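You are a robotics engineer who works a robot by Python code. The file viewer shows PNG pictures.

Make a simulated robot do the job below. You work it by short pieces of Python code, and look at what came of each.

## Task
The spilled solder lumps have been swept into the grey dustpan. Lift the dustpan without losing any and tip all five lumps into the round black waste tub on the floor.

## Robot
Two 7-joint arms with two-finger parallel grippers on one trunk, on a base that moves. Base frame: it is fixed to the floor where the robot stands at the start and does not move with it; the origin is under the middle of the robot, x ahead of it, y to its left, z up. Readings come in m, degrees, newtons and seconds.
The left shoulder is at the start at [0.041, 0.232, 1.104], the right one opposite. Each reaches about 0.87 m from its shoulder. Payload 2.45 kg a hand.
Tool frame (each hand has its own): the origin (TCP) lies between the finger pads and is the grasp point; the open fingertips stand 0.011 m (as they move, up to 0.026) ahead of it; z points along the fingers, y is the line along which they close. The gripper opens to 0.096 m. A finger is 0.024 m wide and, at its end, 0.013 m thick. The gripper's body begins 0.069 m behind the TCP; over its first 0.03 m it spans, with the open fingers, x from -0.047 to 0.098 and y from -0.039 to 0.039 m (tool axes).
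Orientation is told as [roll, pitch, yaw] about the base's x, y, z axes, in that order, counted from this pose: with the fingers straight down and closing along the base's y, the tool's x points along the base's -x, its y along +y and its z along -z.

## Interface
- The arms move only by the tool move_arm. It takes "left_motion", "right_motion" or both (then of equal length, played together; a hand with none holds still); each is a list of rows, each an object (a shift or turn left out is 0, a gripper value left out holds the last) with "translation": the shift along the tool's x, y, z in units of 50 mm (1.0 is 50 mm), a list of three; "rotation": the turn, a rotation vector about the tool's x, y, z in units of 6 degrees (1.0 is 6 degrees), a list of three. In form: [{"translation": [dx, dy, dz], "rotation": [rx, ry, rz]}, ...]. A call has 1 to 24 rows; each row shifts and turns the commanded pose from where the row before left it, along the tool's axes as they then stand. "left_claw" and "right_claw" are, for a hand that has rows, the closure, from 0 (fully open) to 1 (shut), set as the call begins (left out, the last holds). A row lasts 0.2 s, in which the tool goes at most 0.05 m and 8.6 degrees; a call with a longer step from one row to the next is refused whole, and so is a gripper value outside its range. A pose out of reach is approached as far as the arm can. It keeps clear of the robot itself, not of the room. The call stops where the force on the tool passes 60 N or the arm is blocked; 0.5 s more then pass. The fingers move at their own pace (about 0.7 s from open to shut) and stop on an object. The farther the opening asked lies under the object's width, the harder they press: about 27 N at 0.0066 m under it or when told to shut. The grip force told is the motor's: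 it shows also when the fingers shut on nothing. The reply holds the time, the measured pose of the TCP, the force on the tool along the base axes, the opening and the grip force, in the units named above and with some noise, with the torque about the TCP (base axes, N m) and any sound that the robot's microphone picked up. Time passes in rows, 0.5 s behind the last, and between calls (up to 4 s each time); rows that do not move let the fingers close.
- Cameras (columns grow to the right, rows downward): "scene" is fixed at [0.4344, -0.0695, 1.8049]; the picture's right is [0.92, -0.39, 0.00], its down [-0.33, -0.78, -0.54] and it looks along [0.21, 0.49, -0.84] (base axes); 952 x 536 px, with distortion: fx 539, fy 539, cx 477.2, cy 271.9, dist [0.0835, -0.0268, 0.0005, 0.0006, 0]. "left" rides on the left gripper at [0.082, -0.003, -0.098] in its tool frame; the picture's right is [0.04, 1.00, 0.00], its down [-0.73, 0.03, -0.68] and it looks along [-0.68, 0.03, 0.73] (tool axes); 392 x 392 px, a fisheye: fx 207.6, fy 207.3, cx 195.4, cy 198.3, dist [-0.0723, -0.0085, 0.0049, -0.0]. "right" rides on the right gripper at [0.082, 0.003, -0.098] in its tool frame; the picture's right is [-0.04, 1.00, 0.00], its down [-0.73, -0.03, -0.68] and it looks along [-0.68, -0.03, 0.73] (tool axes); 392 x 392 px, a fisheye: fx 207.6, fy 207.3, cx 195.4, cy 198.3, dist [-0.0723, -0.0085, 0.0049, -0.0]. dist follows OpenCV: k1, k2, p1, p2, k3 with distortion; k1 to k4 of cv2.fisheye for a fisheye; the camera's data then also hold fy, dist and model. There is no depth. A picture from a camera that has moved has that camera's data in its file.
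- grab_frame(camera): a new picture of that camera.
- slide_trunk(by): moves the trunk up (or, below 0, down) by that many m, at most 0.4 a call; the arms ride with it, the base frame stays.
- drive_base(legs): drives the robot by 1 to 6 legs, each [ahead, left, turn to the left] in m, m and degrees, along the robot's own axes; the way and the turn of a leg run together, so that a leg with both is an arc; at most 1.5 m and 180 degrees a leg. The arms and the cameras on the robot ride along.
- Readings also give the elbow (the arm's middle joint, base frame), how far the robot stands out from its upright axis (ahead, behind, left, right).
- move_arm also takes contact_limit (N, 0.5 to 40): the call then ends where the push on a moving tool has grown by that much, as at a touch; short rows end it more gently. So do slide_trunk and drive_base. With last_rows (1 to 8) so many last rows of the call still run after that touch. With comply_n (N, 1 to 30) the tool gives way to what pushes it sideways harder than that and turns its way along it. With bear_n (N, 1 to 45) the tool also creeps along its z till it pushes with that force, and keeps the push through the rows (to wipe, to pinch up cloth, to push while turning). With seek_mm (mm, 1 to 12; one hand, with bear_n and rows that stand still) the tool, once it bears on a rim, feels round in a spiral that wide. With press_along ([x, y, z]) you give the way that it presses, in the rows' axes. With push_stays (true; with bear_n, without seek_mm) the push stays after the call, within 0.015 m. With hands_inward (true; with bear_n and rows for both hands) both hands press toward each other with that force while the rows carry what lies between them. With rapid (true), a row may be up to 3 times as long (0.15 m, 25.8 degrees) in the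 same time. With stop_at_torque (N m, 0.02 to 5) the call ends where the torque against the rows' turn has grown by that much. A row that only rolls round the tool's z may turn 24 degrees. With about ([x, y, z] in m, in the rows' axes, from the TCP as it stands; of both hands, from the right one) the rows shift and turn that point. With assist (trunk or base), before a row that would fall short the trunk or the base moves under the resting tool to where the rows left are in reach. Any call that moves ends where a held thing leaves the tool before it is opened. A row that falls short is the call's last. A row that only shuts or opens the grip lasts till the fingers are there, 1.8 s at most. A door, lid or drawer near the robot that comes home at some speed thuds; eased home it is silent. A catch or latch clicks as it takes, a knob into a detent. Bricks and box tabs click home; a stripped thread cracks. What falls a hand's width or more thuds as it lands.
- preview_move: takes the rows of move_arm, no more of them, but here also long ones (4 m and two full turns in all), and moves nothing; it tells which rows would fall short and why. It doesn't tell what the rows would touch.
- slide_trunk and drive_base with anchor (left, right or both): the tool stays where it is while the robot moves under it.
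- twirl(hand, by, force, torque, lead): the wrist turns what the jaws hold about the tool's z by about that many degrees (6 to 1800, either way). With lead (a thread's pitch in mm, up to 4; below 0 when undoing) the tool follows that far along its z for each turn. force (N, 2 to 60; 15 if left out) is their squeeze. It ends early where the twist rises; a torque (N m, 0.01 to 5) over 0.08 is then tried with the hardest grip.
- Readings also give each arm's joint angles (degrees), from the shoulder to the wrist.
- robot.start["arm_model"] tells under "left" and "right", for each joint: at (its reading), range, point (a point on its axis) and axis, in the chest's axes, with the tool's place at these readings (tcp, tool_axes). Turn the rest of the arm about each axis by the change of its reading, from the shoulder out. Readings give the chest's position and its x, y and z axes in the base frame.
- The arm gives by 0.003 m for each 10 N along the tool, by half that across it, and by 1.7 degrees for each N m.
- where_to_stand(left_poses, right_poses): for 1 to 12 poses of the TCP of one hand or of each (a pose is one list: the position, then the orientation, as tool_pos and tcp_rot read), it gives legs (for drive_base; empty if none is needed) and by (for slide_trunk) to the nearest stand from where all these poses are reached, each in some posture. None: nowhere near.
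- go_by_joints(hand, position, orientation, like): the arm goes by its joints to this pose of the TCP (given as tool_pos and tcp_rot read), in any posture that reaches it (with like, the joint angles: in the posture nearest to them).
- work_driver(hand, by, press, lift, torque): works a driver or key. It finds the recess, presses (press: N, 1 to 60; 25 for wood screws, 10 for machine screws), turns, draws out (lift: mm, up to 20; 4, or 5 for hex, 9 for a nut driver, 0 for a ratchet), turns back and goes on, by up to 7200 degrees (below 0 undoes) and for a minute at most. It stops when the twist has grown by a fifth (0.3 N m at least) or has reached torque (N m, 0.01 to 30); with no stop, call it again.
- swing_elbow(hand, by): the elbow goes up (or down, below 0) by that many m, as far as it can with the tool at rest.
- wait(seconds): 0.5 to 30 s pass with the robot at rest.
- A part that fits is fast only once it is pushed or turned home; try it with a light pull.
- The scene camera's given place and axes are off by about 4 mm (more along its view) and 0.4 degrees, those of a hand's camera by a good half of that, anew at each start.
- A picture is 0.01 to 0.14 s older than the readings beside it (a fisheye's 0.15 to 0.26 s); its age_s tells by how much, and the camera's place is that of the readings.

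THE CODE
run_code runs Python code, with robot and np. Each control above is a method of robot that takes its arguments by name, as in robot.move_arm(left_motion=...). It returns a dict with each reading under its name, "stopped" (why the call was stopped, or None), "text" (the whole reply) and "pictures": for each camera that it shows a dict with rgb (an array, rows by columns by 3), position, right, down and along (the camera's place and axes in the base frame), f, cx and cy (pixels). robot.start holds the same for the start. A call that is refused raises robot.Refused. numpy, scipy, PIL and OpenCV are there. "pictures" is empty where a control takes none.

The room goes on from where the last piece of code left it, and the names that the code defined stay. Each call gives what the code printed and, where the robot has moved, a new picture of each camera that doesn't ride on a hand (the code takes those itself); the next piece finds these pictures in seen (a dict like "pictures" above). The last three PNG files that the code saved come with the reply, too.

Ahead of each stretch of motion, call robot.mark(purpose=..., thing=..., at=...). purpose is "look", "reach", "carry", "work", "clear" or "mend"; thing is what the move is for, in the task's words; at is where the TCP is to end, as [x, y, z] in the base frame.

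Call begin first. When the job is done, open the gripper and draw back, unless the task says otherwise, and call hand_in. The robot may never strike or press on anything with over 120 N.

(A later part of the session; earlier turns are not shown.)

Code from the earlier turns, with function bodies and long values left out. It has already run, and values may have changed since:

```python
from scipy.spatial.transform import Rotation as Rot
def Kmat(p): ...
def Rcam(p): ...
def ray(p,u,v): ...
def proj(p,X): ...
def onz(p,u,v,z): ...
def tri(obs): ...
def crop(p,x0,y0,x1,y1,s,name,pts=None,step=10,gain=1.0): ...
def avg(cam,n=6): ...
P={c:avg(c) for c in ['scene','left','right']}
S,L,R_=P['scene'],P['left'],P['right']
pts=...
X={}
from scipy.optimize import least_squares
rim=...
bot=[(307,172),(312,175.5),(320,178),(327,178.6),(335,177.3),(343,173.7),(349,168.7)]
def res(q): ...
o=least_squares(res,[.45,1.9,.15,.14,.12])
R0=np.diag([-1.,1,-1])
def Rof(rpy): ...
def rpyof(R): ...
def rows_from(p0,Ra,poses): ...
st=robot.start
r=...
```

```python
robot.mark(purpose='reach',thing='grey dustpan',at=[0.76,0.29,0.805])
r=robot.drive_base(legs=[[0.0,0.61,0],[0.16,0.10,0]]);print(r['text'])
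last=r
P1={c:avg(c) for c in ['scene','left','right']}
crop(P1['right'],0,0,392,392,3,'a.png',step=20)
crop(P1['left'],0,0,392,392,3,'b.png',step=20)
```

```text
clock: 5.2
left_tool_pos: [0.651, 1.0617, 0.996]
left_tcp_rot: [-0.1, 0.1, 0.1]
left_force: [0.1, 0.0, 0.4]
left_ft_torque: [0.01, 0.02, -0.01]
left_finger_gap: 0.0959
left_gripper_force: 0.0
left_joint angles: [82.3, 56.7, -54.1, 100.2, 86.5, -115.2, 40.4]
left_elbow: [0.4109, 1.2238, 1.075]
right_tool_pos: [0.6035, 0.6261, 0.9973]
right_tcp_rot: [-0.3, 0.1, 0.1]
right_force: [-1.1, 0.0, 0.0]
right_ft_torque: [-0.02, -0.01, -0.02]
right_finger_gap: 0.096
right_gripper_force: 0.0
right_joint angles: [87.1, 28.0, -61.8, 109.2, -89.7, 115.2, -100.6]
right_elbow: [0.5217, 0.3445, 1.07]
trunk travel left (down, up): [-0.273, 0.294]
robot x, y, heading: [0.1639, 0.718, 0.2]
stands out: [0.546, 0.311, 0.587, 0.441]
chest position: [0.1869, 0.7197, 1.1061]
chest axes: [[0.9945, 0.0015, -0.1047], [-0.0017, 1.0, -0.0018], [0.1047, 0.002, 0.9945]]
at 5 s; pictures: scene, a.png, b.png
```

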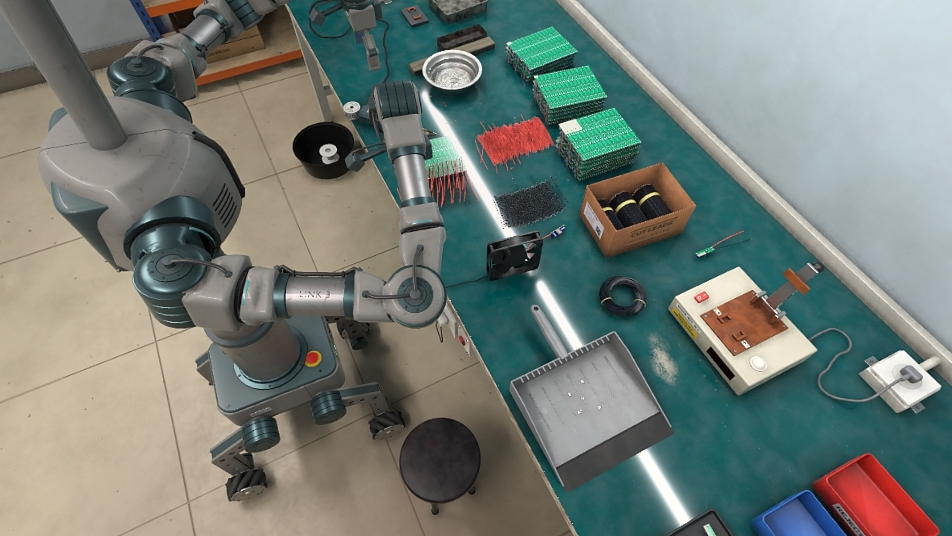

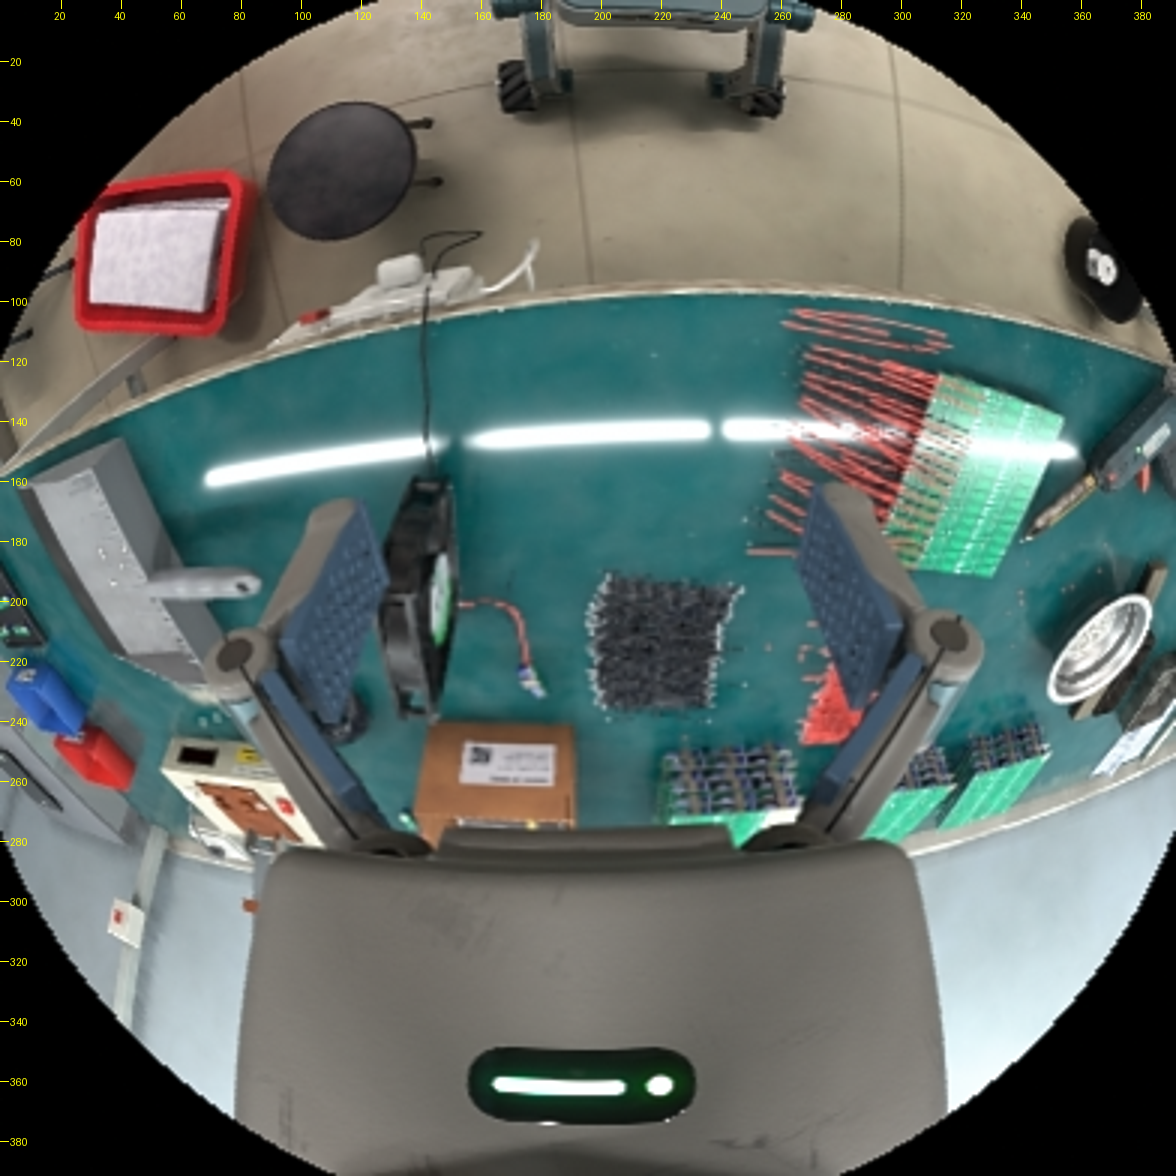

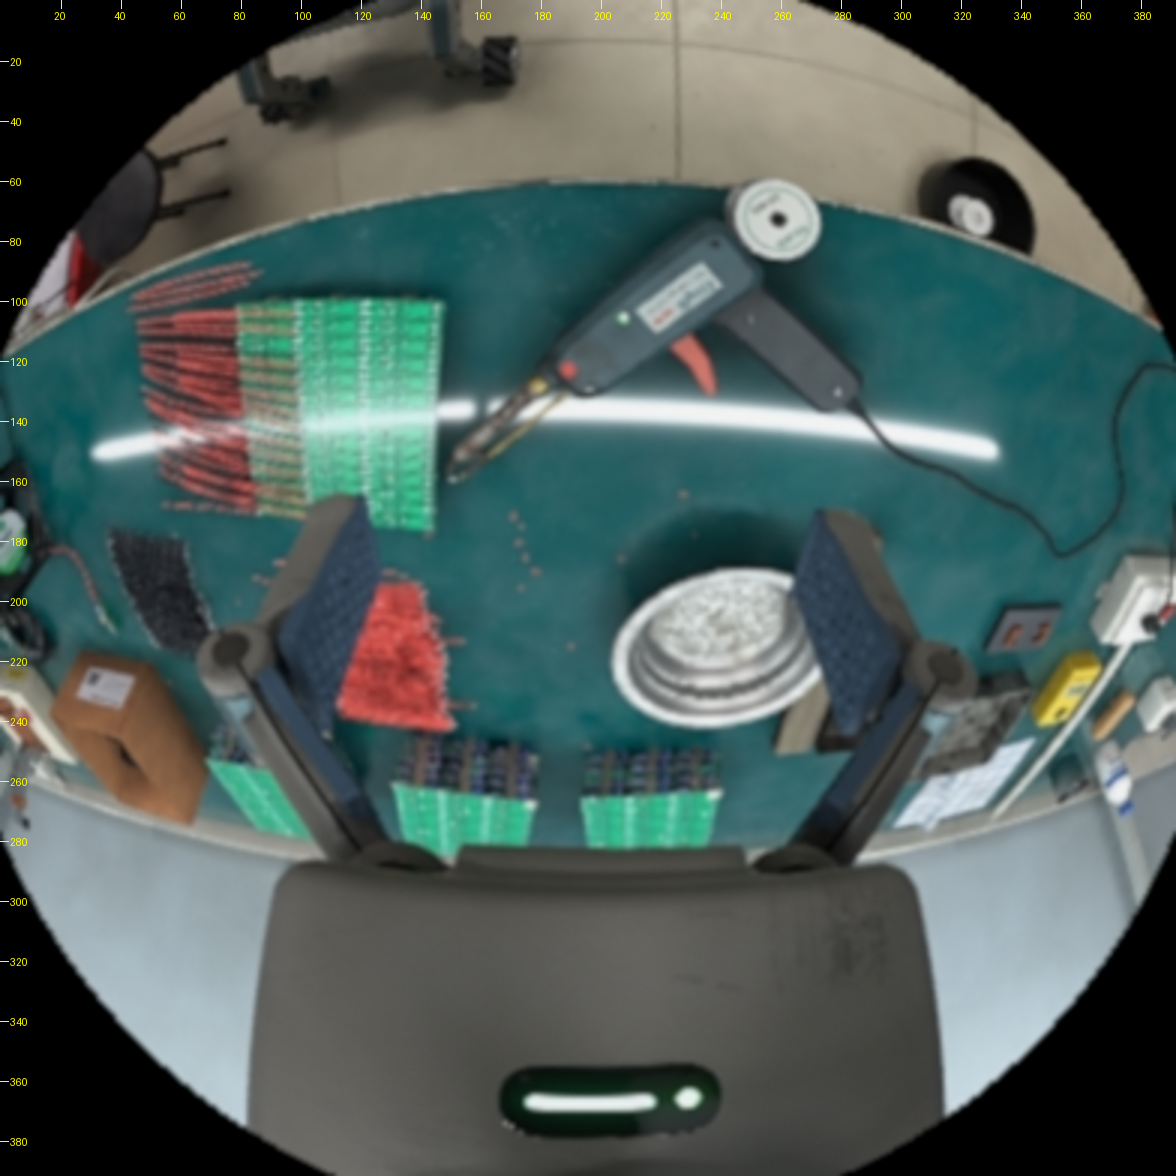

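```python
def smooth(t): return t*t*(3-2*t)
def cur(r,h='right'): return np.array(r[h+'_tool_pos']),Rof(r[h+'_tcp_rot'])
def slerp(Ra,Rb,t): return Ra@Rot.from_rotvec(t*Rot.from_matrix(Ra.T@Rb).as_rotvec()).as_matrix()
def bez(Ps,t):
    Ps=[np.array(p,float) for p in Ps]
    while len(Ps)>1: Ps=[a*(1-t)+b*t for a,b in zip(Ps[:-1],Ps[1:])]
    return Ps[0]
p0,Ra=cur(last)
pg=np.array([.761,.293,.885]);Rg=Rof([0,0,-86.3])
n=17
poses=[(bez([p0,[.66,.48,.997],[pg[0],pg[1],.98],pg],smooth((i+1)/n)),slerp(Ra,Rg,smooth((i+1)/n))) for i in range(n)]
rows=rows_from(p0,Ra,poses)
print(max(np.linalg.norm(x['translation']) for x in rows),max(np.linalg.norm(x['rotation']) for x in rows)*6)
pv=robot.preview_move(right_motion=rows);print(pv['text'])
if 'would fall short' not in pv['text']:
    robot.mark(purpose='reach',thing='grey dustpan',at=pg.tolist())
    last=robot.move_arm(right_motion=rows,right_claw=0.35);print(last['text'])
    P2={c:avg(c) for c in ['scene','right']}
    crop(P2['right'],0,0,392,392,3,'a.png',step=20)
    crop(P2['right'],120,80,280,290,6,'b.png',step=10)
    crop(P1['right'],0,140,100,240,10,'c.png',step=10)
```

```text
0.826750685360868 7.614800437570807
every row is in reach
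clock: 9.8
left_tool_pos: [0.6521, 1.0607, 0.9965]
left_tcp_rot: [0.0, 0.1, 0.1]
left_force: [-0.2, 0.3, -0.8]
left_ft_torque: [0.02, -0.02, 0.0]
left_finger_gap: 0.0959
left_gripper_force: 0.1
left_joint angles: [82.3, 56.7, -54.1, 100.2, 86.5, -115.3, 40.4]
left_elbow: [0.4109, 1.2238, 1.075]
right_tool_pos: [0.7587, 0.2914, 0.8844]
right_tcp_rot: [0.2, 0.2, -86.1]
right_force: [-0.2, 0.4, -1.2]
right_ft_torque: [-0.02, 0.01, 0.01]
right_finger_gap: 0.0619
right_gripper_force: 0.0
right_joint angles: [90.5, 51.1, -82.3, 66.7, -94.5, 91.5, -78.5]
right_elbow: [0.4425, 0.2346, 1.0871]
right joints allow a turn about the tool's z of: [250.0, -90.0]
trunk travel left (down, up): [-0.273, 0.294]
robot x, y, heading: [0.1639, 0.7176, 0.2]
stands out: [0.651, 0.311, 0.585, 0.549]
chest position: [0.1876, 0.7175, 1.1053]
chest axes: [[0.9944, 0.0016, -0.1054], [-0.0016, 1.0, 0.0002], [0.1054, 0.0, 0.9944]]
at 10 s; pictures: scene, a.png, b.png, c.png
```

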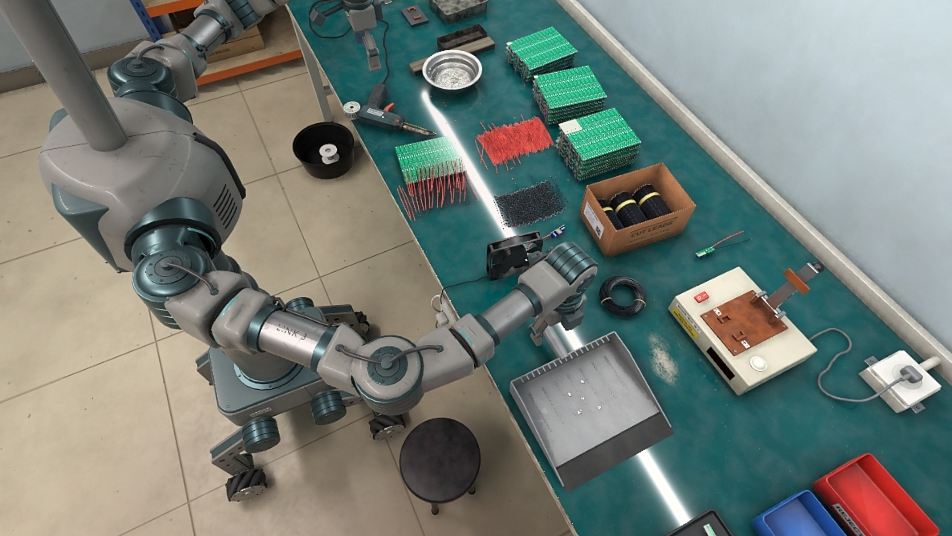

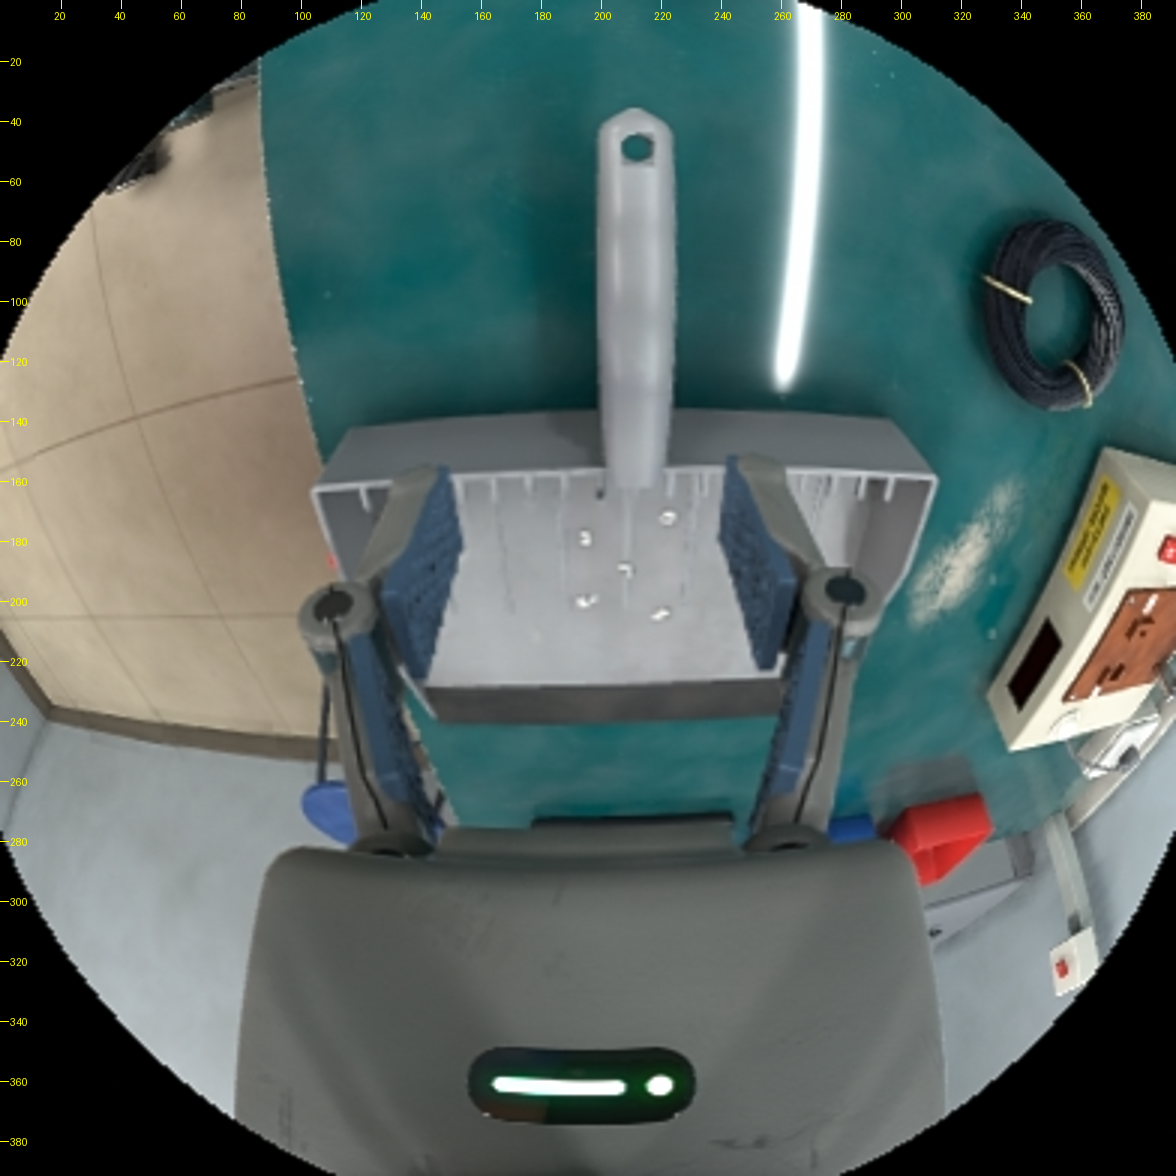

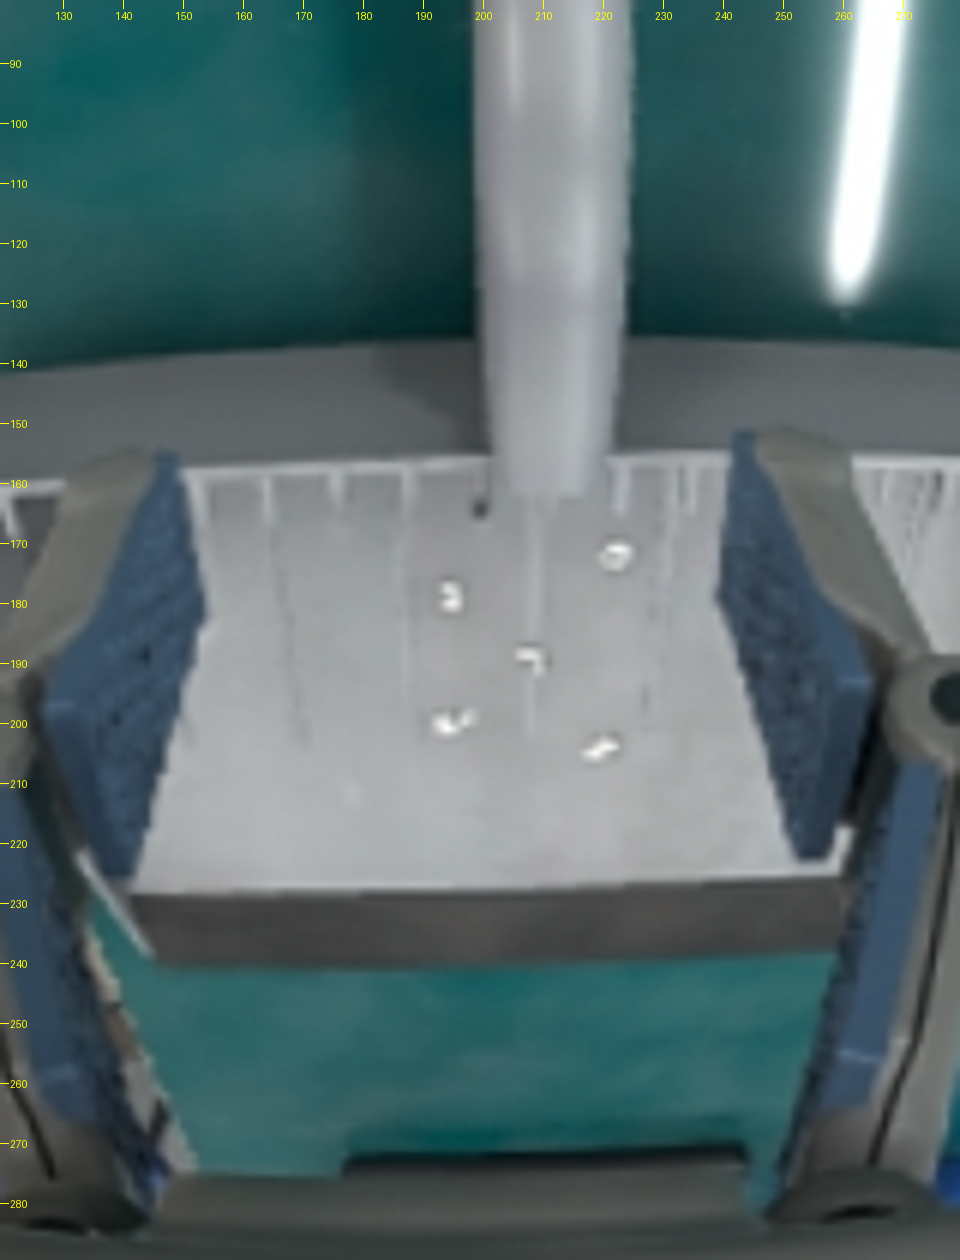

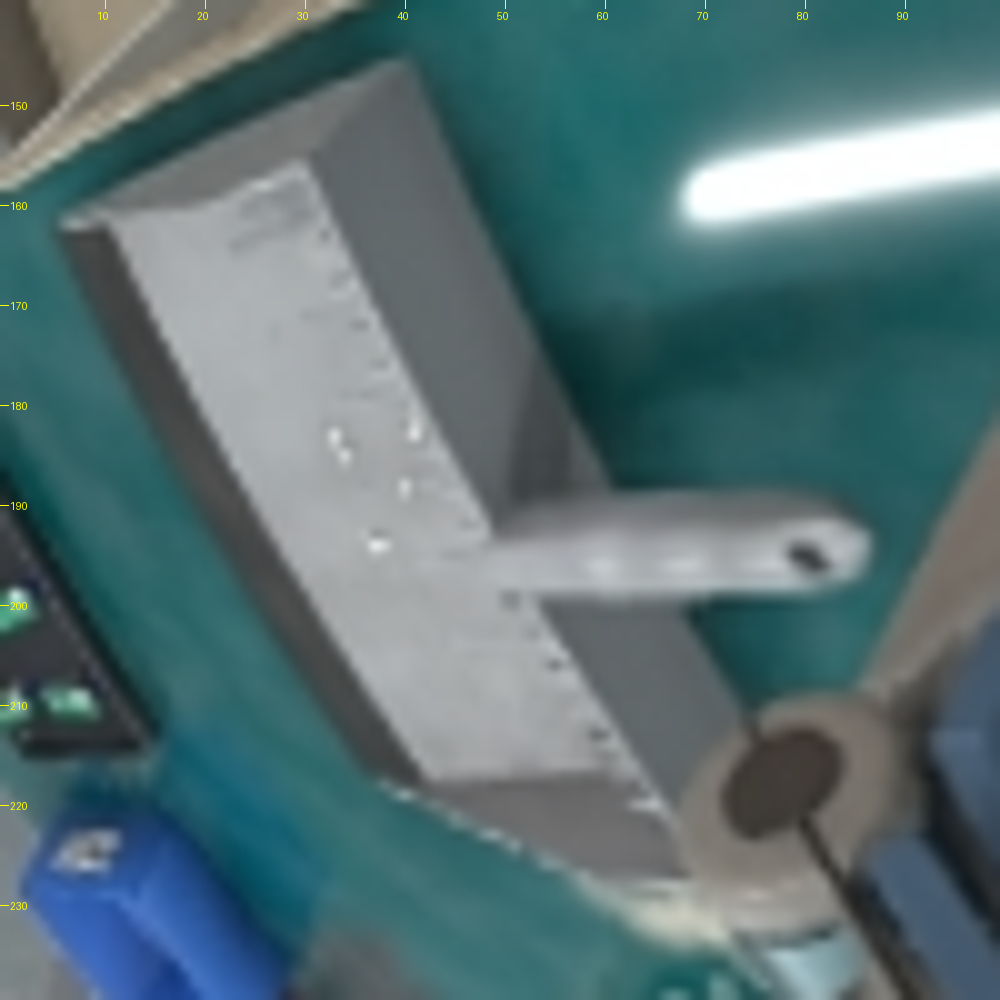

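```python
R1,R2=P1['right'],P2['right']
views={'S':(S,'s'),'L':(L,'l'),'R0':(R_,'r'),'R1':(R1,'r'),'R2':(R2,'r'),'L1':(P1['left'],'l')}
obs={
'hole':{'S':(535.5,308),'L':(203.8,230.5),'R0':(350.5,226.7),'R1':(80.2,195.2),'R2':(211.8,48.5)},
'root top':{'S':(564,356.5),'L':(151.5,227.5),'R2':(209.3,162)},
'bnt':{'S':(510.7,381),'L':(144.8,185.5),'R0':(338,200),'R1':(30,155.3),'R2':(103.3,162.5)},
'bft':{'S':(614,331),'L':(162,254.5),'R0':(311,253),'R2':(312,157.7)},
'bnb':{'S':(509,390),'L':(149,171),'R0':(330.5,187.5),'R1':(40,145),'R2':(116.3,142.3)},
'lipn':{'S':(567,492),'L':(68,177.5),'R0':(257,193),'R2':(145,240.7)},
'lipf':{'S':(673.5,432.5),'R0':(247.7,250)},
'rampn':{'S':(555.5,467.5),'L':(82,180.5),'R1':(10.3,162),'R2':(141,228.7)},
'rampf':{'S':(659,411),'R0':(261.5,249),'R1':(42,217.5),'R2':(259,225)},
'l1':{'S':(581.8,381),'L':(137.7,218.4),'R2':(222,172)},
'l2':{'S':(569,394),'L':(130.8,208),'R1':(41,182.5),'R2':(194.5,179)},
'l3':{'S':(582,397.7),'L':(125.8,213.6),'R1':(40,188.2),'R2':(207.7,189.3)},
'l4':{'S':(578.7,411.7),'R1':(33,183.3),'R2':(194,200)},
'l5':{'S':(599,407),'R1':(37.2,194),'R2':(219.5,204.2)},
'spool':{'S':(327.6,149.7),'L':(382,123.7),'R1':(368,89),'L1':(325,71.5)},
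}
def adj(p,m,v=np.zeros(6)):
    q=dict(p);Rc=Rcam(p)
    q['position']=p['position']+Rc@m[:3]+v[:3]
    Rn=Rot.from_rotvec(v[3:]).as_matrix()@Rc@Rot.from_rotvec(m[3:]).as_matrix()
    q['right'],q['down'],q['along']=Rn.T
    return q
def bundle(views,obs):
    names=list(obs);vn=list(views);ms=['s','l','r']
    X0=np.array([tri([(views[v][0],)+uv for v,uv in obs[k].items()])[0] for k in names])
    def unpack(x):
        M={m:x[6*i:6*i+6] for i,m in enumerate(ms)};V={v:x[18+6*i:24+6*i] for i,v in enumerate(vn)}
        return M,V,x[18+6*len(vn):].reshape(-1,3)
    def f(x):
        M,V,Xs=unpack(x);C={v:adj(views[v][0],M[views[v][1]],V[v]) for v in vn};r=[]
        for k,Xk in zip(names,Xs):
            for v,uv in obs[k].items(): r+=list((proj(C[v],Xk)[0]-uv)/.5)
        for m in ms:
            s=1 if m=='s' else .55
            r+=list(M[m][:3]/(.003*s))+list(M[m][3:]/np.radians(.3*s))
        for v in vn: r+=list(V[v][:3]/.001)+list(V[v][3:]/np.radians(.12))
        return np.array(r)
    o=least_squares(f,np.r_[np.zeros(18+6*len(vn)),X0.ravel()],x_scale=.001,loss='soft_l1',f_scale=2)
    M,V,Xs=unpack(o.x)
    return M,V,dict(zip(names,Xs)),o
M,V,X,o=bundle(views,obs)
print(np.sqrt(np.mean(o.fun**2)),np.abs(o.fun).max());print(M);print(V)
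for k in X: print(k,X[k])
R2a=adj(R2,M['r'],V['R2'])
for v,(a,b),z in [(150,(200.8,222.3),.803),(130,(199,224),.805),(100,(198.2,225),.809),(60,(198.3,224.5),.813)]:
    A,B=onz(R2a,a,v,z),onz(R2a,b,v,z);print(v,(A+B)/2,np.linalg.norm(A-B))
d=X['bft']-X['bnt'];print(np.degrees(np.arctan2(d[1],d[0])),np.linalg.norm(d),(X['bft']+X['bnt'])/2)
# handle silhouettes in side views -> heights on the handle's mid plane
nrm=d/np.linalg.norm(d);nrm[2]=0;c0=(X['bft']+X['bnt'])/2
def onplane(p,u,v):
    o_,d_=ray(p,u,v);return o_+d_*((c0-o_)@nrm)/(d_@nrm)
La=adj(L,M['l'],V['L']);R1a=adj(R1,M['r'],V['R1'])
for u,a,b in [(165,220.7,231.2),(180,221.3,232.2),(195,222.7,233.2)]: print(onplane(La,u,a),onplane(La,u,b))
for u,a,b in [(62,188.5,199.3),(72,188.2,199)]: print(onplane(R1a,u,a),onplane(R1a,u,b))
```

```text
1.8851919506460513 23.00051220504713
{'s': array([ 0.0056,  0.0009,  0.0001, -0.0017,  0.0053,  0.0022]), 'l': array([ 0.0002, -0.0001,  0.    , -0.0005, -0.0013, -0.0001]), 'r': array([-0.0005,  0.0008,  0.0003, -0.002 ,  0.0028, -0.0003])}
{'S': array([ 0.0004, -0.0002, -0.0001, -0.0004, -0.0003, -0.0007]), 'L': array([-0.0001,  0.0001,  0.    , -0.0002,  0.0002, -0.0001]), 'R0': array([-0.    , -0.    , -0.0001,  0.0001, -0.0001, -0.0004]), 'R1': array([ 0.0001,  0.0004,  0.0003,  0.0003, -0.0003, -0.0013]), 'R2': array([-0.0005, -0.0002, -0.0001, -0.0006, -0.0004,  0.0035]), 'L1': array([ 0.0001, -0.    , -0.    , -0.0003, -0.0005, -0.0003])}
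hole [0.7693 0.3742 0.8076]
root top [0.7745 0.2562 0.801 ]
bnt [0.655  0.2536 0.7962]
bft [0.8982 0.2695 0.7962]
bnb [0.6553 0.2536 0.7479]
lipn [0.6689 0.0393 0.75  ]
lipf [0.9094 0.0544 0.7498]
rampn [0.67   0.0851 0.7559]
rampf [0.903  0.0986 0.7549]
l1 [0.7978 0.2107 0.7543]
l2 [0.7611 0.1973 0.754 ]
l3 [0.7805 0.1803 0.7552]
l4 [0.7612 0.1582 0.7547]
l5 [0.8013 0.1509 0.7554]
spool [0.5249 1.7833 0.0604]
150 [0.7757 0.272  0.803 ] 0.021350453430520118
130 [0.7739 0.2949 0.805 ] 0.02324702937933796
100 [0.7717 0.3261 0.809 ] 0.0228349314636682
60 [0.7692 0.3637 0.813 ] 0.020611836858016083
3.758372626893829 0.24371054000178102 [0.7766 0.2616 0.7962]
[0.7751 0.2843 0.7776] [0.7749 0.2873 0.8092]
[0.7728 0.3198 0.7798] [0.7727 0.3214 0.8121]
[0.7705 0.3546 0.7847] [0.7705 0.3547 0.8154]
[0.7747 0.2909 0.7722] [0.773  0.3168 0.8138]
[0.7721 0.3299 0.7772] [0.7707 0.3517 0.8166]
at 10 s; pictures: none, as the robot has not moved
```

```python
i=0
for k in obs:
    for v in obs[k]:
        if np.abs(o.fun[i:i+2]).max()>2.5: print(k,v,o.fun[i:i+2]*.5)
        i+=2
p0,Ra=cur(last)
def intool(p,u,v,y):
    o_,d_=ray(p,u,v);o_=Ra.T@(o_-p0);d_=Ra.T@d_;return o_+d_*(y-o_[1])/d_[1]
for u,v in [(149,155),(154,181),(131.5,197),(141,225.5)]: print(intool(R2a,u,v,-.031))
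for u,v in [(241.7,151.5),(238.7,178),(259.5,193),(252.5,222.5)]: print(intool(R2a,u,v,.031))
print(Ra.T@(R2['position']-p0))
crop(P1['left'],295,40,355,100,15,'a.png',gain=1.8)
crop(R1,345,60,392,120,15,'b.png',gain=1.8)
```

```text
rampn L [-0.6303 -1.3906]
rampf R2 [11.5003  0.1004]
[ 0.0117 -0.031   0.0214]
[-0.0109 -0.031   0.0214]
[ 0.0159 -0.031  -0.0251]
[-0.0059 -0.031  -0.0252]
[0.0132 0.031  0.0197]
[-0.0094  0.031   0.0202]
[ 0.0173  0.031  -0.0263]
[-0.0042  0.031  -0.0264]
[ 0.0822  0.0037 -0.097 ]
at 10 s; pictures: a.png, b.png
```

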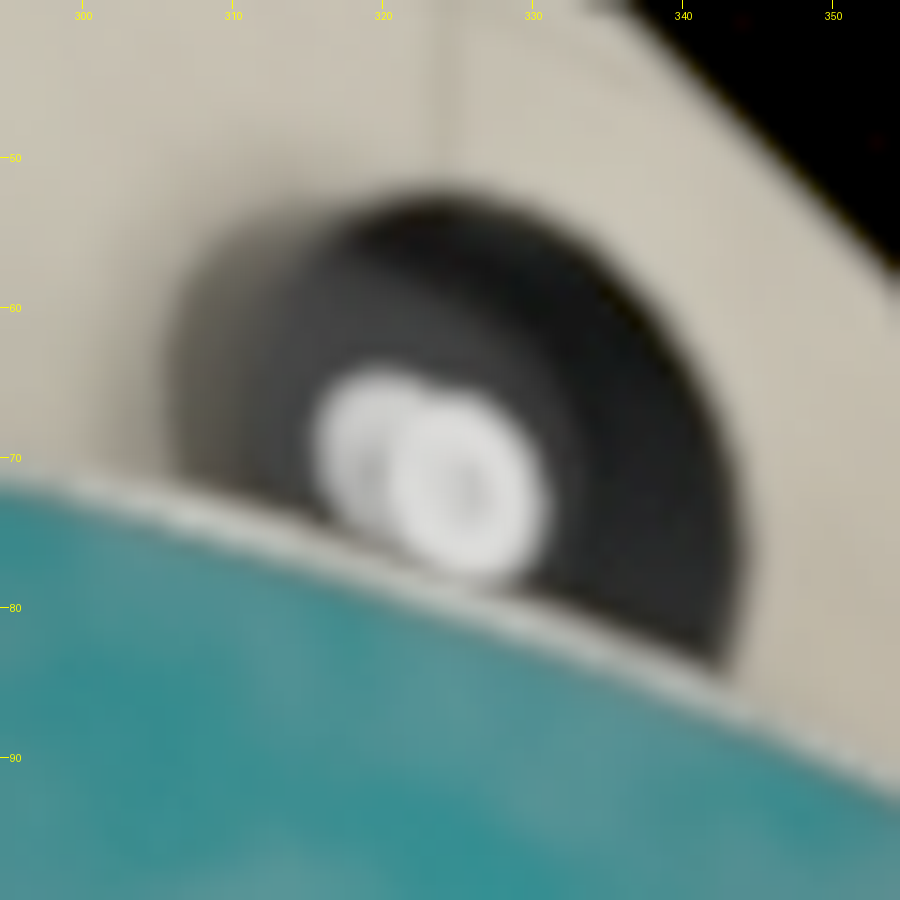

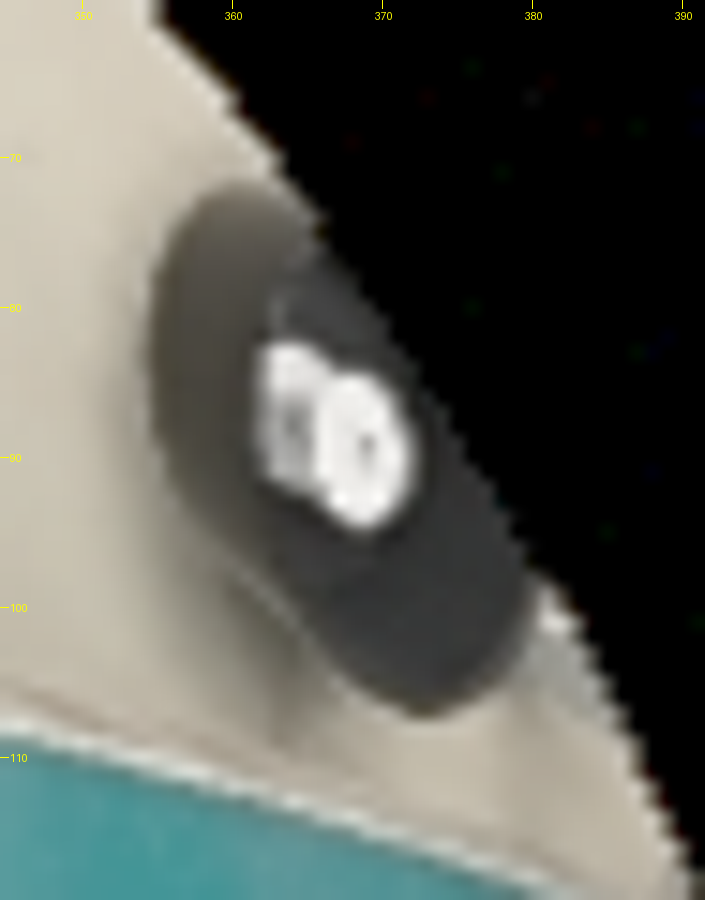

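```python
del obs['rampf']['R2']
obs['spool']['R1']=(368.7,89.3);obs['spool']['L1']=(325.6,72.2)
M,V,X,o=bundle(views,obs);print(np.sqrt(np.mean(o.fun**2)),V['R2'])
for k in X: print(k,X[k])
def state(n=6):
    rs=[robot.grab_frame(camera='right') for i in range(n)]
    return np.mean([r['right_tool_pos'] for r in rs],0),Rot.from_matrix([Rof(r['right_tcp_rot']) for r in rs]).mean().as_matrix(),rs
p0,Ra,rs=state();print(p0,rpyof(Ra),np.std([r['right_tool_pos'] for r in rs],0))
F0=np.mean([r['right_force'] for r in rs],0);T0=np.mean([r['right_ft_torque'] for r in rs],0);print(F0,T0)
hd=X['hole']-X['root top'];pg=X['root top']+hd*(0.285-X['root top'][1])/hd[1];pg[2]=0.795;pg=pg-V['R2'][:3];Rg=Rof([0,0,-86.4]);print(pg)
n=7
poses=[(bez([p0,[pg[0],pg[1],.86],[pg[0],pg[1],.83],pg],smooth((i+1)/n)),slerp(Ra,Rg,smooth((i+1)/n))) for i in range(n)]
robot.mark(purpose='reach',thing='grey dustpan',at=pg.tolist())
last=robot.move_arm(right_motion=rows_from(p0,Ra,poses));print(last['text'])
P3=avg('right');crop(P3,0,0,392,392,3,'a.png',step=20)
```

```text
0.6021509239578982 [-0.0005 -0.0002 -0.0001 -0.0005 -0.0001  0.0022]
hole [0.7695 0.3741 0.8079]
root top [0.7745 0.2564 0.8015]
bnt [0.6552 0.2537 0.7964]
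bft [0.8979 0.2695 0.7967]
bnb [0.6555 0.2537 0.7482]
lipn [0.6689 0.0395 0.7503]
lipf [0.9097 0.0547 0.7501]
rampn [0.6701 0.0853 0.7563]
rampf [0.9059 0.0995 0.7541]
l1 [0.7977 0.2109 0.7549]
l2 [0.7611 0.1976 0.7545]
l3 [0.7805 0.1805 0.7558]
l4 [0.7611 0.1584 0.7552]
l5 [0.8012 0.1512 0.7559]
spool [0.5259 1.7941 0.0534]
Traceback (most recent call last):
  File "code10", line 9, in <module>
    p0,Ra,rs=state();print(p0,rpyof(Ra),np.std([r['right_tool_pos'] for r in rs],0))
             ~~~~~^^
  File "code10", line 8, in state
    return np.mean([r['right_tool_pos'] for r in rs],0),Rot.from_matrix([Rof(r['right_tcp_rot']) for r in rs]).mean().as_matrix(),rs
                    ~^^^^^^^^^^^^^^^^^^
KeyError: 'right_tool_pos'
at 10 s; pictures: none, as the robot has not moved
```

```python
p0,Ra=cur(last)
cs=[robot.grab_frame(camera='right')['pictures']['right']['position'] for i in range(6)];print(np.mean(cs,0),np.std(cs,0),R2['position'])
p0=R2['position']-Ra@np.array([.0828,.003,-.0977]);print(p0)
hd=X['hole']-X['root top'];pg=X['root top']+hd*(0.285-X['root top'][1])/hd[1];pg[2]=0.795;pg=pg-V['R2'][:3];Rg=Rof([0,0,-86.4]);print(pg)
n=7
poses=[(bez([p0,[pg[0],pg[1],.86],[pg[0],pg[1],.83],pg],smooth((i+1)/n)),slerp(Ra,Rg,smooth((i+1)/n))) for i in range(n)]
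robot.mark(purpose='reach',thing='grey dustpan',at=pg.tolist())
last=robot.move_arm(right_motion=rows_from(p0,Ra,poses));print(last['text'])
P3=avg('right');crop(P3,0,0,392,392,3,'a.png',step=20)
```

```text
[0.7565 0.3733 0.9817] [0. 0. 0.] [0.7565 0.3733 0.9817]
[0.7595 0.2909 0.8837]
[0.7738 0.2852 0.7951]
clock: 11.6
left_tool_pos: [0.6521, 1.0607, 0.9965]
left_tcp_rot: [0.0, 0.1, 0.1]
left_force: [0.4, -0.5, -0.2]
left_ft_torque: [0.02, 0.0, -0.03]
left_finger_gap: 0.0959
left_gripper_force: 0.0
left_joint angles: [82.3, 56.7, -54.1, 100.3, 86.5, -115.2, 40.4]
left_elbow: [0.4109, 1.2238, 1.075]
right_tool_pos: [0.773, 0.286, 0.7951]
right_tcp_rot: [-0.1, 0.1, -86.6]
right_force: [-0.1, 0.0, -0.3]
right_ft_torque: [-0.01, 0.03, -0.01]
right_finger_gap: 0.0619
right_gripper_force: 0.1
right_joint angles: [83.7, 46.7, -85.4, 57.5, -94.7, 81.9, -82.5]
right_elbow: [0.4555, 0.2577, 1.0549]
right joints allow a turn about the tool's z of: [250.0, -80.0]
trunk travel left (down, up): [-0.273, 0.294]
robot x, y, heading: [0.1639, 0.7176, 0.2]
stands out: [0.664, 0.311, 0.585, 0.528]
chest position: [0.1877, 0.7174, 1.1056]
chest axes: [[0.9945, 0.0016, -0.1051], [-0.0016, 1.0, 0.0002], [0.1051, 0.0, 0.9945]]
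at 12 s; pictures: scene, a.png
```

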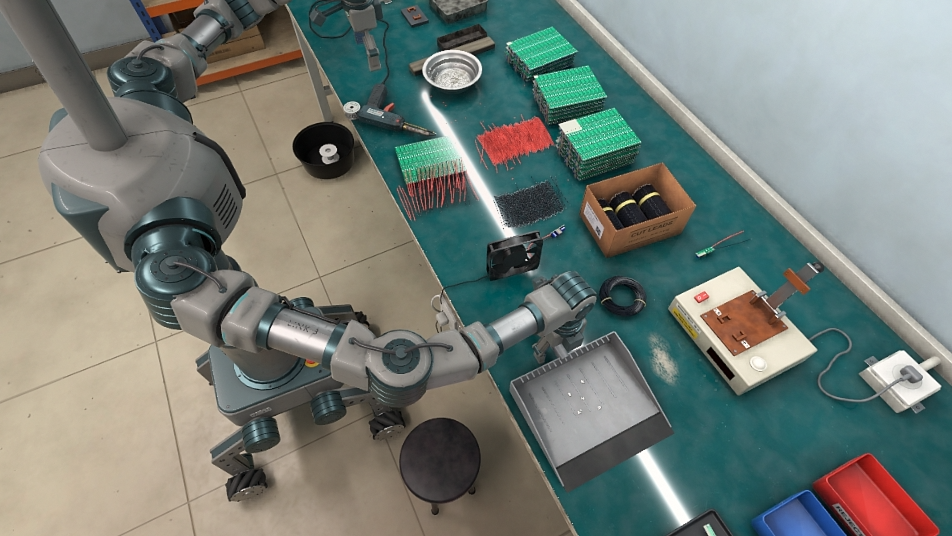

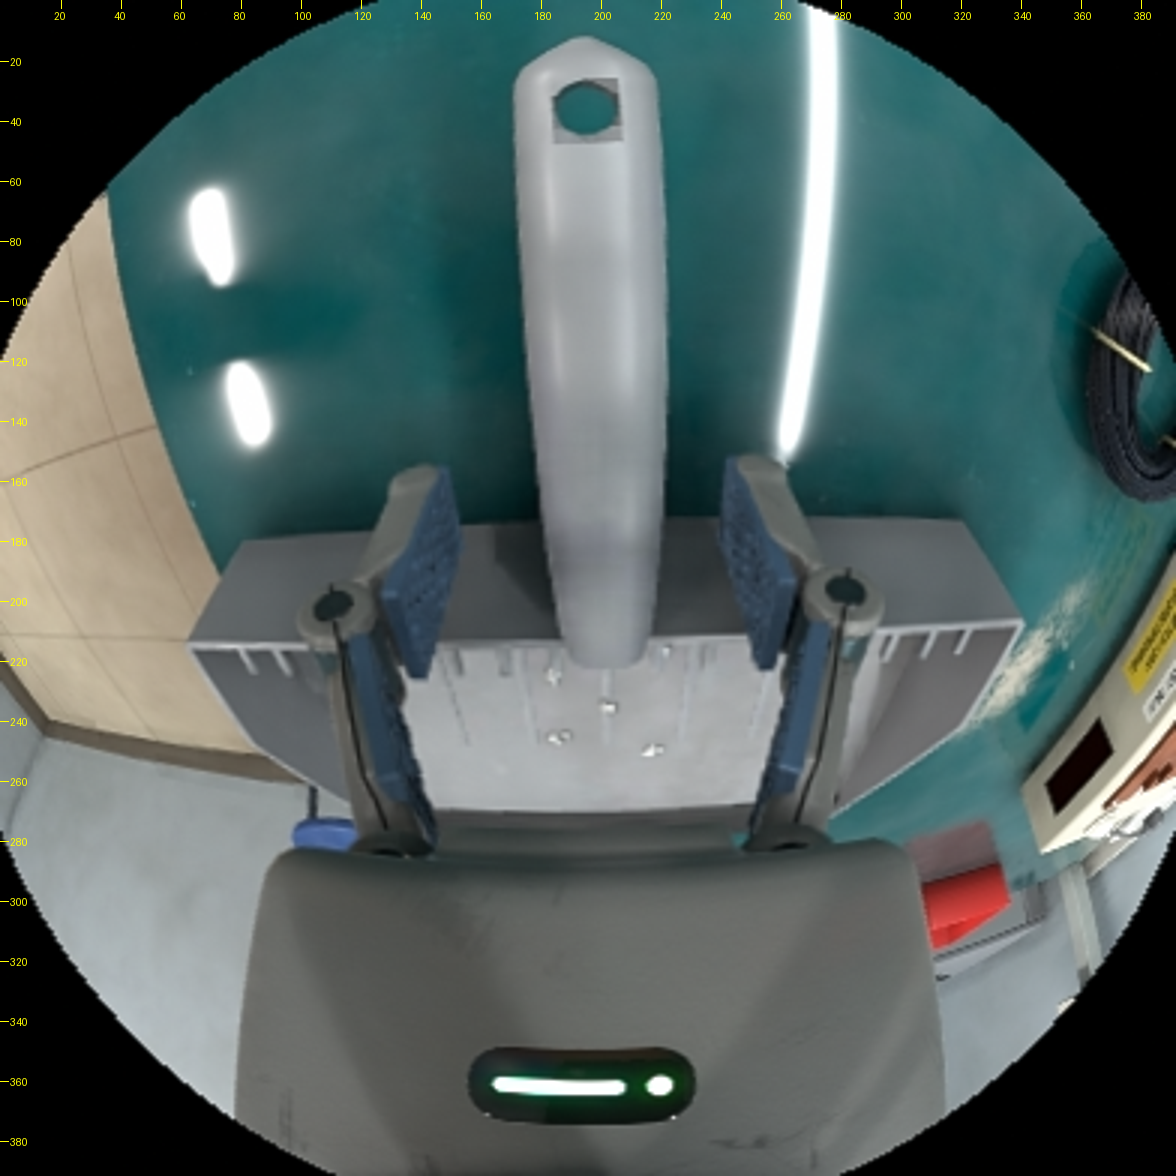

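```python
Z={'translation':[0,0,0],'rotation':[0,0,0]}
robot.mark(purpose='reach',thing='grey dustpan',at=[0.775,0.285,0.795])
last=robot.move_arm(right_motion=[{'translation':[-0.02,0.04,0]},Z,Z,Z],right_claw=1.0);print(last['text'])
pgrasp,Rgrasp=cur(last)
P4=avg('right');crop(P4,0,0,392,392,3,'a.png',step=20)
```

```text
clock: 12.4
left_tool_pos: [0.6521, 1.0606, 0.9965]
left_tcp_rot: [0.0, 0.1, 0.1]
left_force: [1.1, 0.3, 0.7]
left_mean force: [0.02, 0.16, 0.27]
left_ft_torque: [-0.02, -0.02, 0.01]
left_finger_gap: 0.0959
left_gripper_force: 0.1
left_joint angles: [82.3, 56.7, -54.1, 100.3, 86.5, -115.2, 40.4]
left_elbow: [0.4109, 1.2238, 1.075]
right_tool_pos: [0.7755, 0.2847, 0.7961]
right_tcp_rot: [-0.3, 0.3, -86.6]
right_force: [-0.3, -0.8, 0.8]
right_mean force: [-0.27, -0.03, 0.14]
right_ft_torque: [0.06, -0.04, -0.02]
right_finger_gap: 0.0216
right_gripper_force: 27.1
right_joint angles: [83.8, 45.8, -85.4, 55.8, -94.5, 82.1, -83.4]
right_elbow: [0.4593, 0.2622, 1.0532]
right joints allow a turn about the tool's z of: [250.0, -80.0]
trunk travel left (down, up): [-0.273, 0.294]
robot x, y, heading: [0.1639, 0.7176, 0.2]
stands out: [0.659, 0.311, 0.585, 0.524]
chest position: [0.1877, 0.7174, 1.1056]
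chest axes: [[0.9945, 0.0016, -0.1051], [-0.0016, 1.0, 0.0002], [0.1051, 0.0, 0.9945]]
at 12 s; pictures: scene, a.png
```

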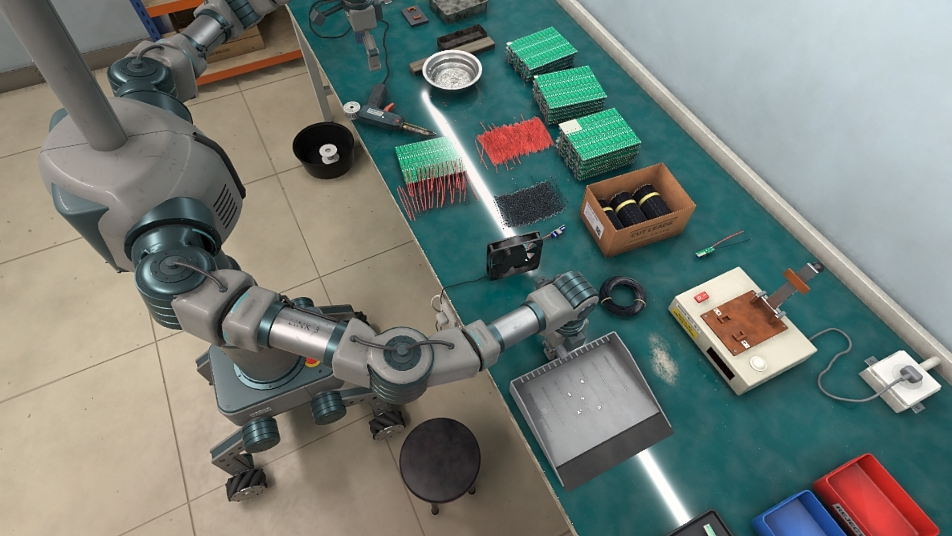

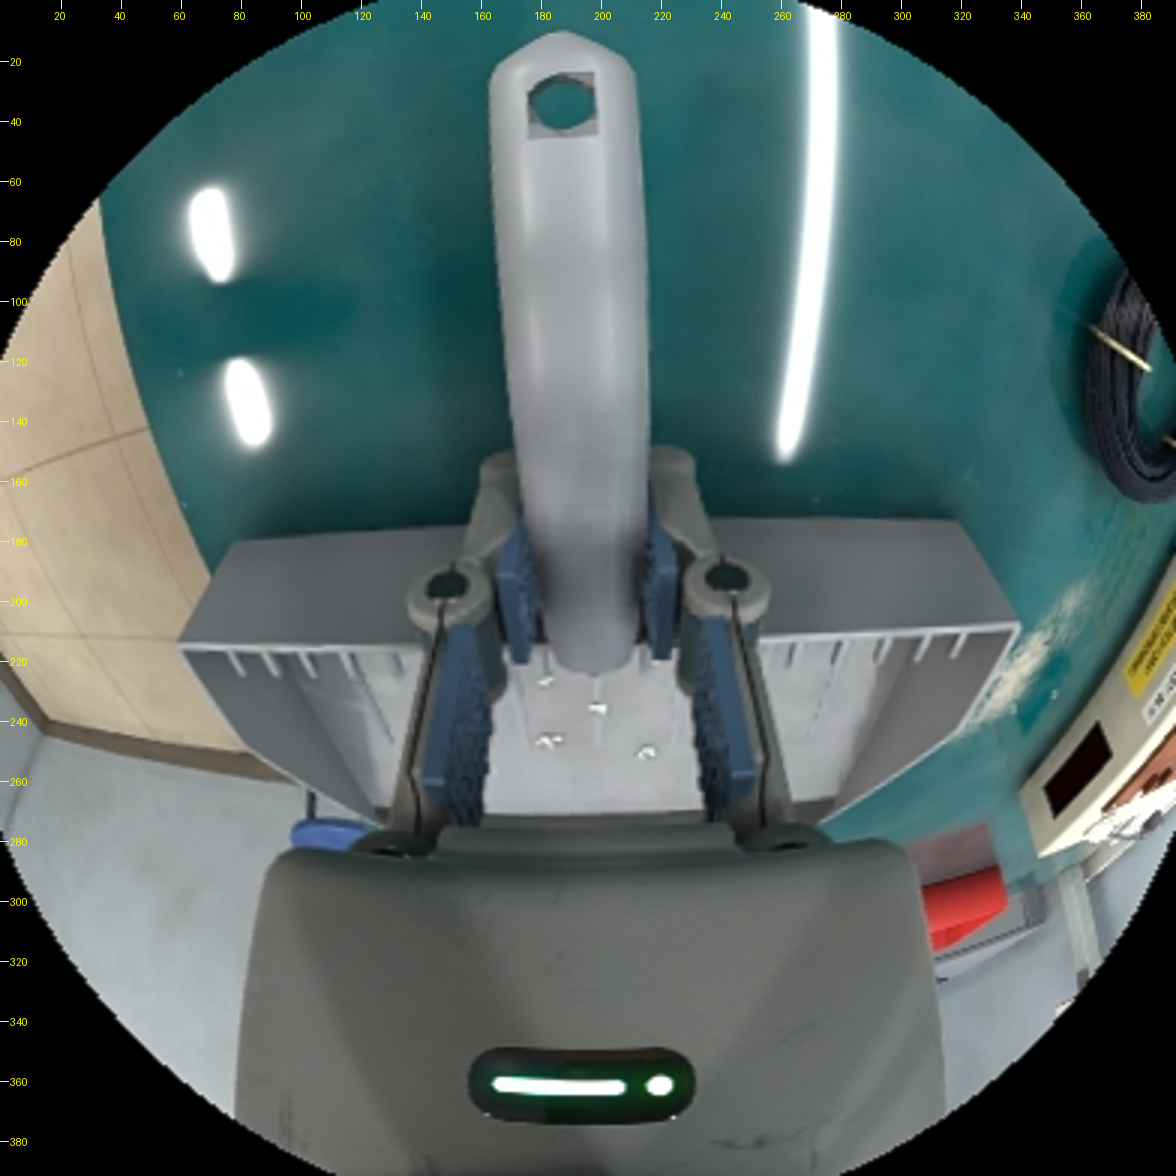

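```python
def Ry(a): return Rot.from_euler('y',a,degrees=True).as_matrix()
p0,Ra=cur(last)
p1=p0+[0,0,.045];Rb=Rof([0,0,-86.5])@Ry(-5)
n=6
poses=[(p0+(p1-p0)*smooth((i+1)/n),slerp(Ra,Rb,smooth((i+1)/n))) for i in range(n)]
robot.mark(purpose='carry',thing='grey dustpan',at=p1.tolist())
last=robot.move_arm(right_motion=rows_from(p0,Ra,poses));print(last['text'])
P5=avg('right');crop(P5,0,0,392,392,3,'a.png',step=20)
S5=avg('scene');crop(S5,490,290,700,500,5,'b.png')
```

```text
clock: 13.9
left_tool_pos: [0.6523, 1.0604, 0.9965]
left_tcp_rot: [0.0, 0.1, 0.1]
left_force: [0.1, 0.5, 1.0]
left_ft_torque: [0.03, 0.0, -0.01]
left_finger_gap: 0.0959
left_gripper_force: 0.1
left_joint angles: [82.3, 56.7, -54.1, 100.3, 86.5, -115.2, 40.4]
left_elbow: [0.4109, 1.2238, 1.075]
right_tool_pos: [0.7769, 0.2871, 0.8411]
right_tcp_rot: [0.0, -5.3, -86.6]
right_force: [1.2, -0.6, -2.7]
right_ft_torque: [0.22, -0.07, -0.02]
right_finger_gap: 0.0216
right_gripper_force: 27.2
right_joint angles: [88.7, 47.0, -86.8, 61.8, -98.7, 86.8, -78.2]
right_elbow: [0.4593, 0.2519, 1.0737]
right joints allow a turn about the tool's z of: [250.0, -90.0]
trunk travel left (down, up): [-0.273, 0.294]
robot x, y, heading: [0.1639, 0.7176, 0.2]
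stands out: [0.66, 0.311, 0.585, 0.529]
chest position: [0.188, 0.7172, 1.1056]
chest axes: [[0.9944, 0.0016, -0.1054], [-0.0016, 1.0, 0.0004], [0.1054, -0.0003, 0.9944]]
at 14 s; pictures: scene, a.png, b.png
```

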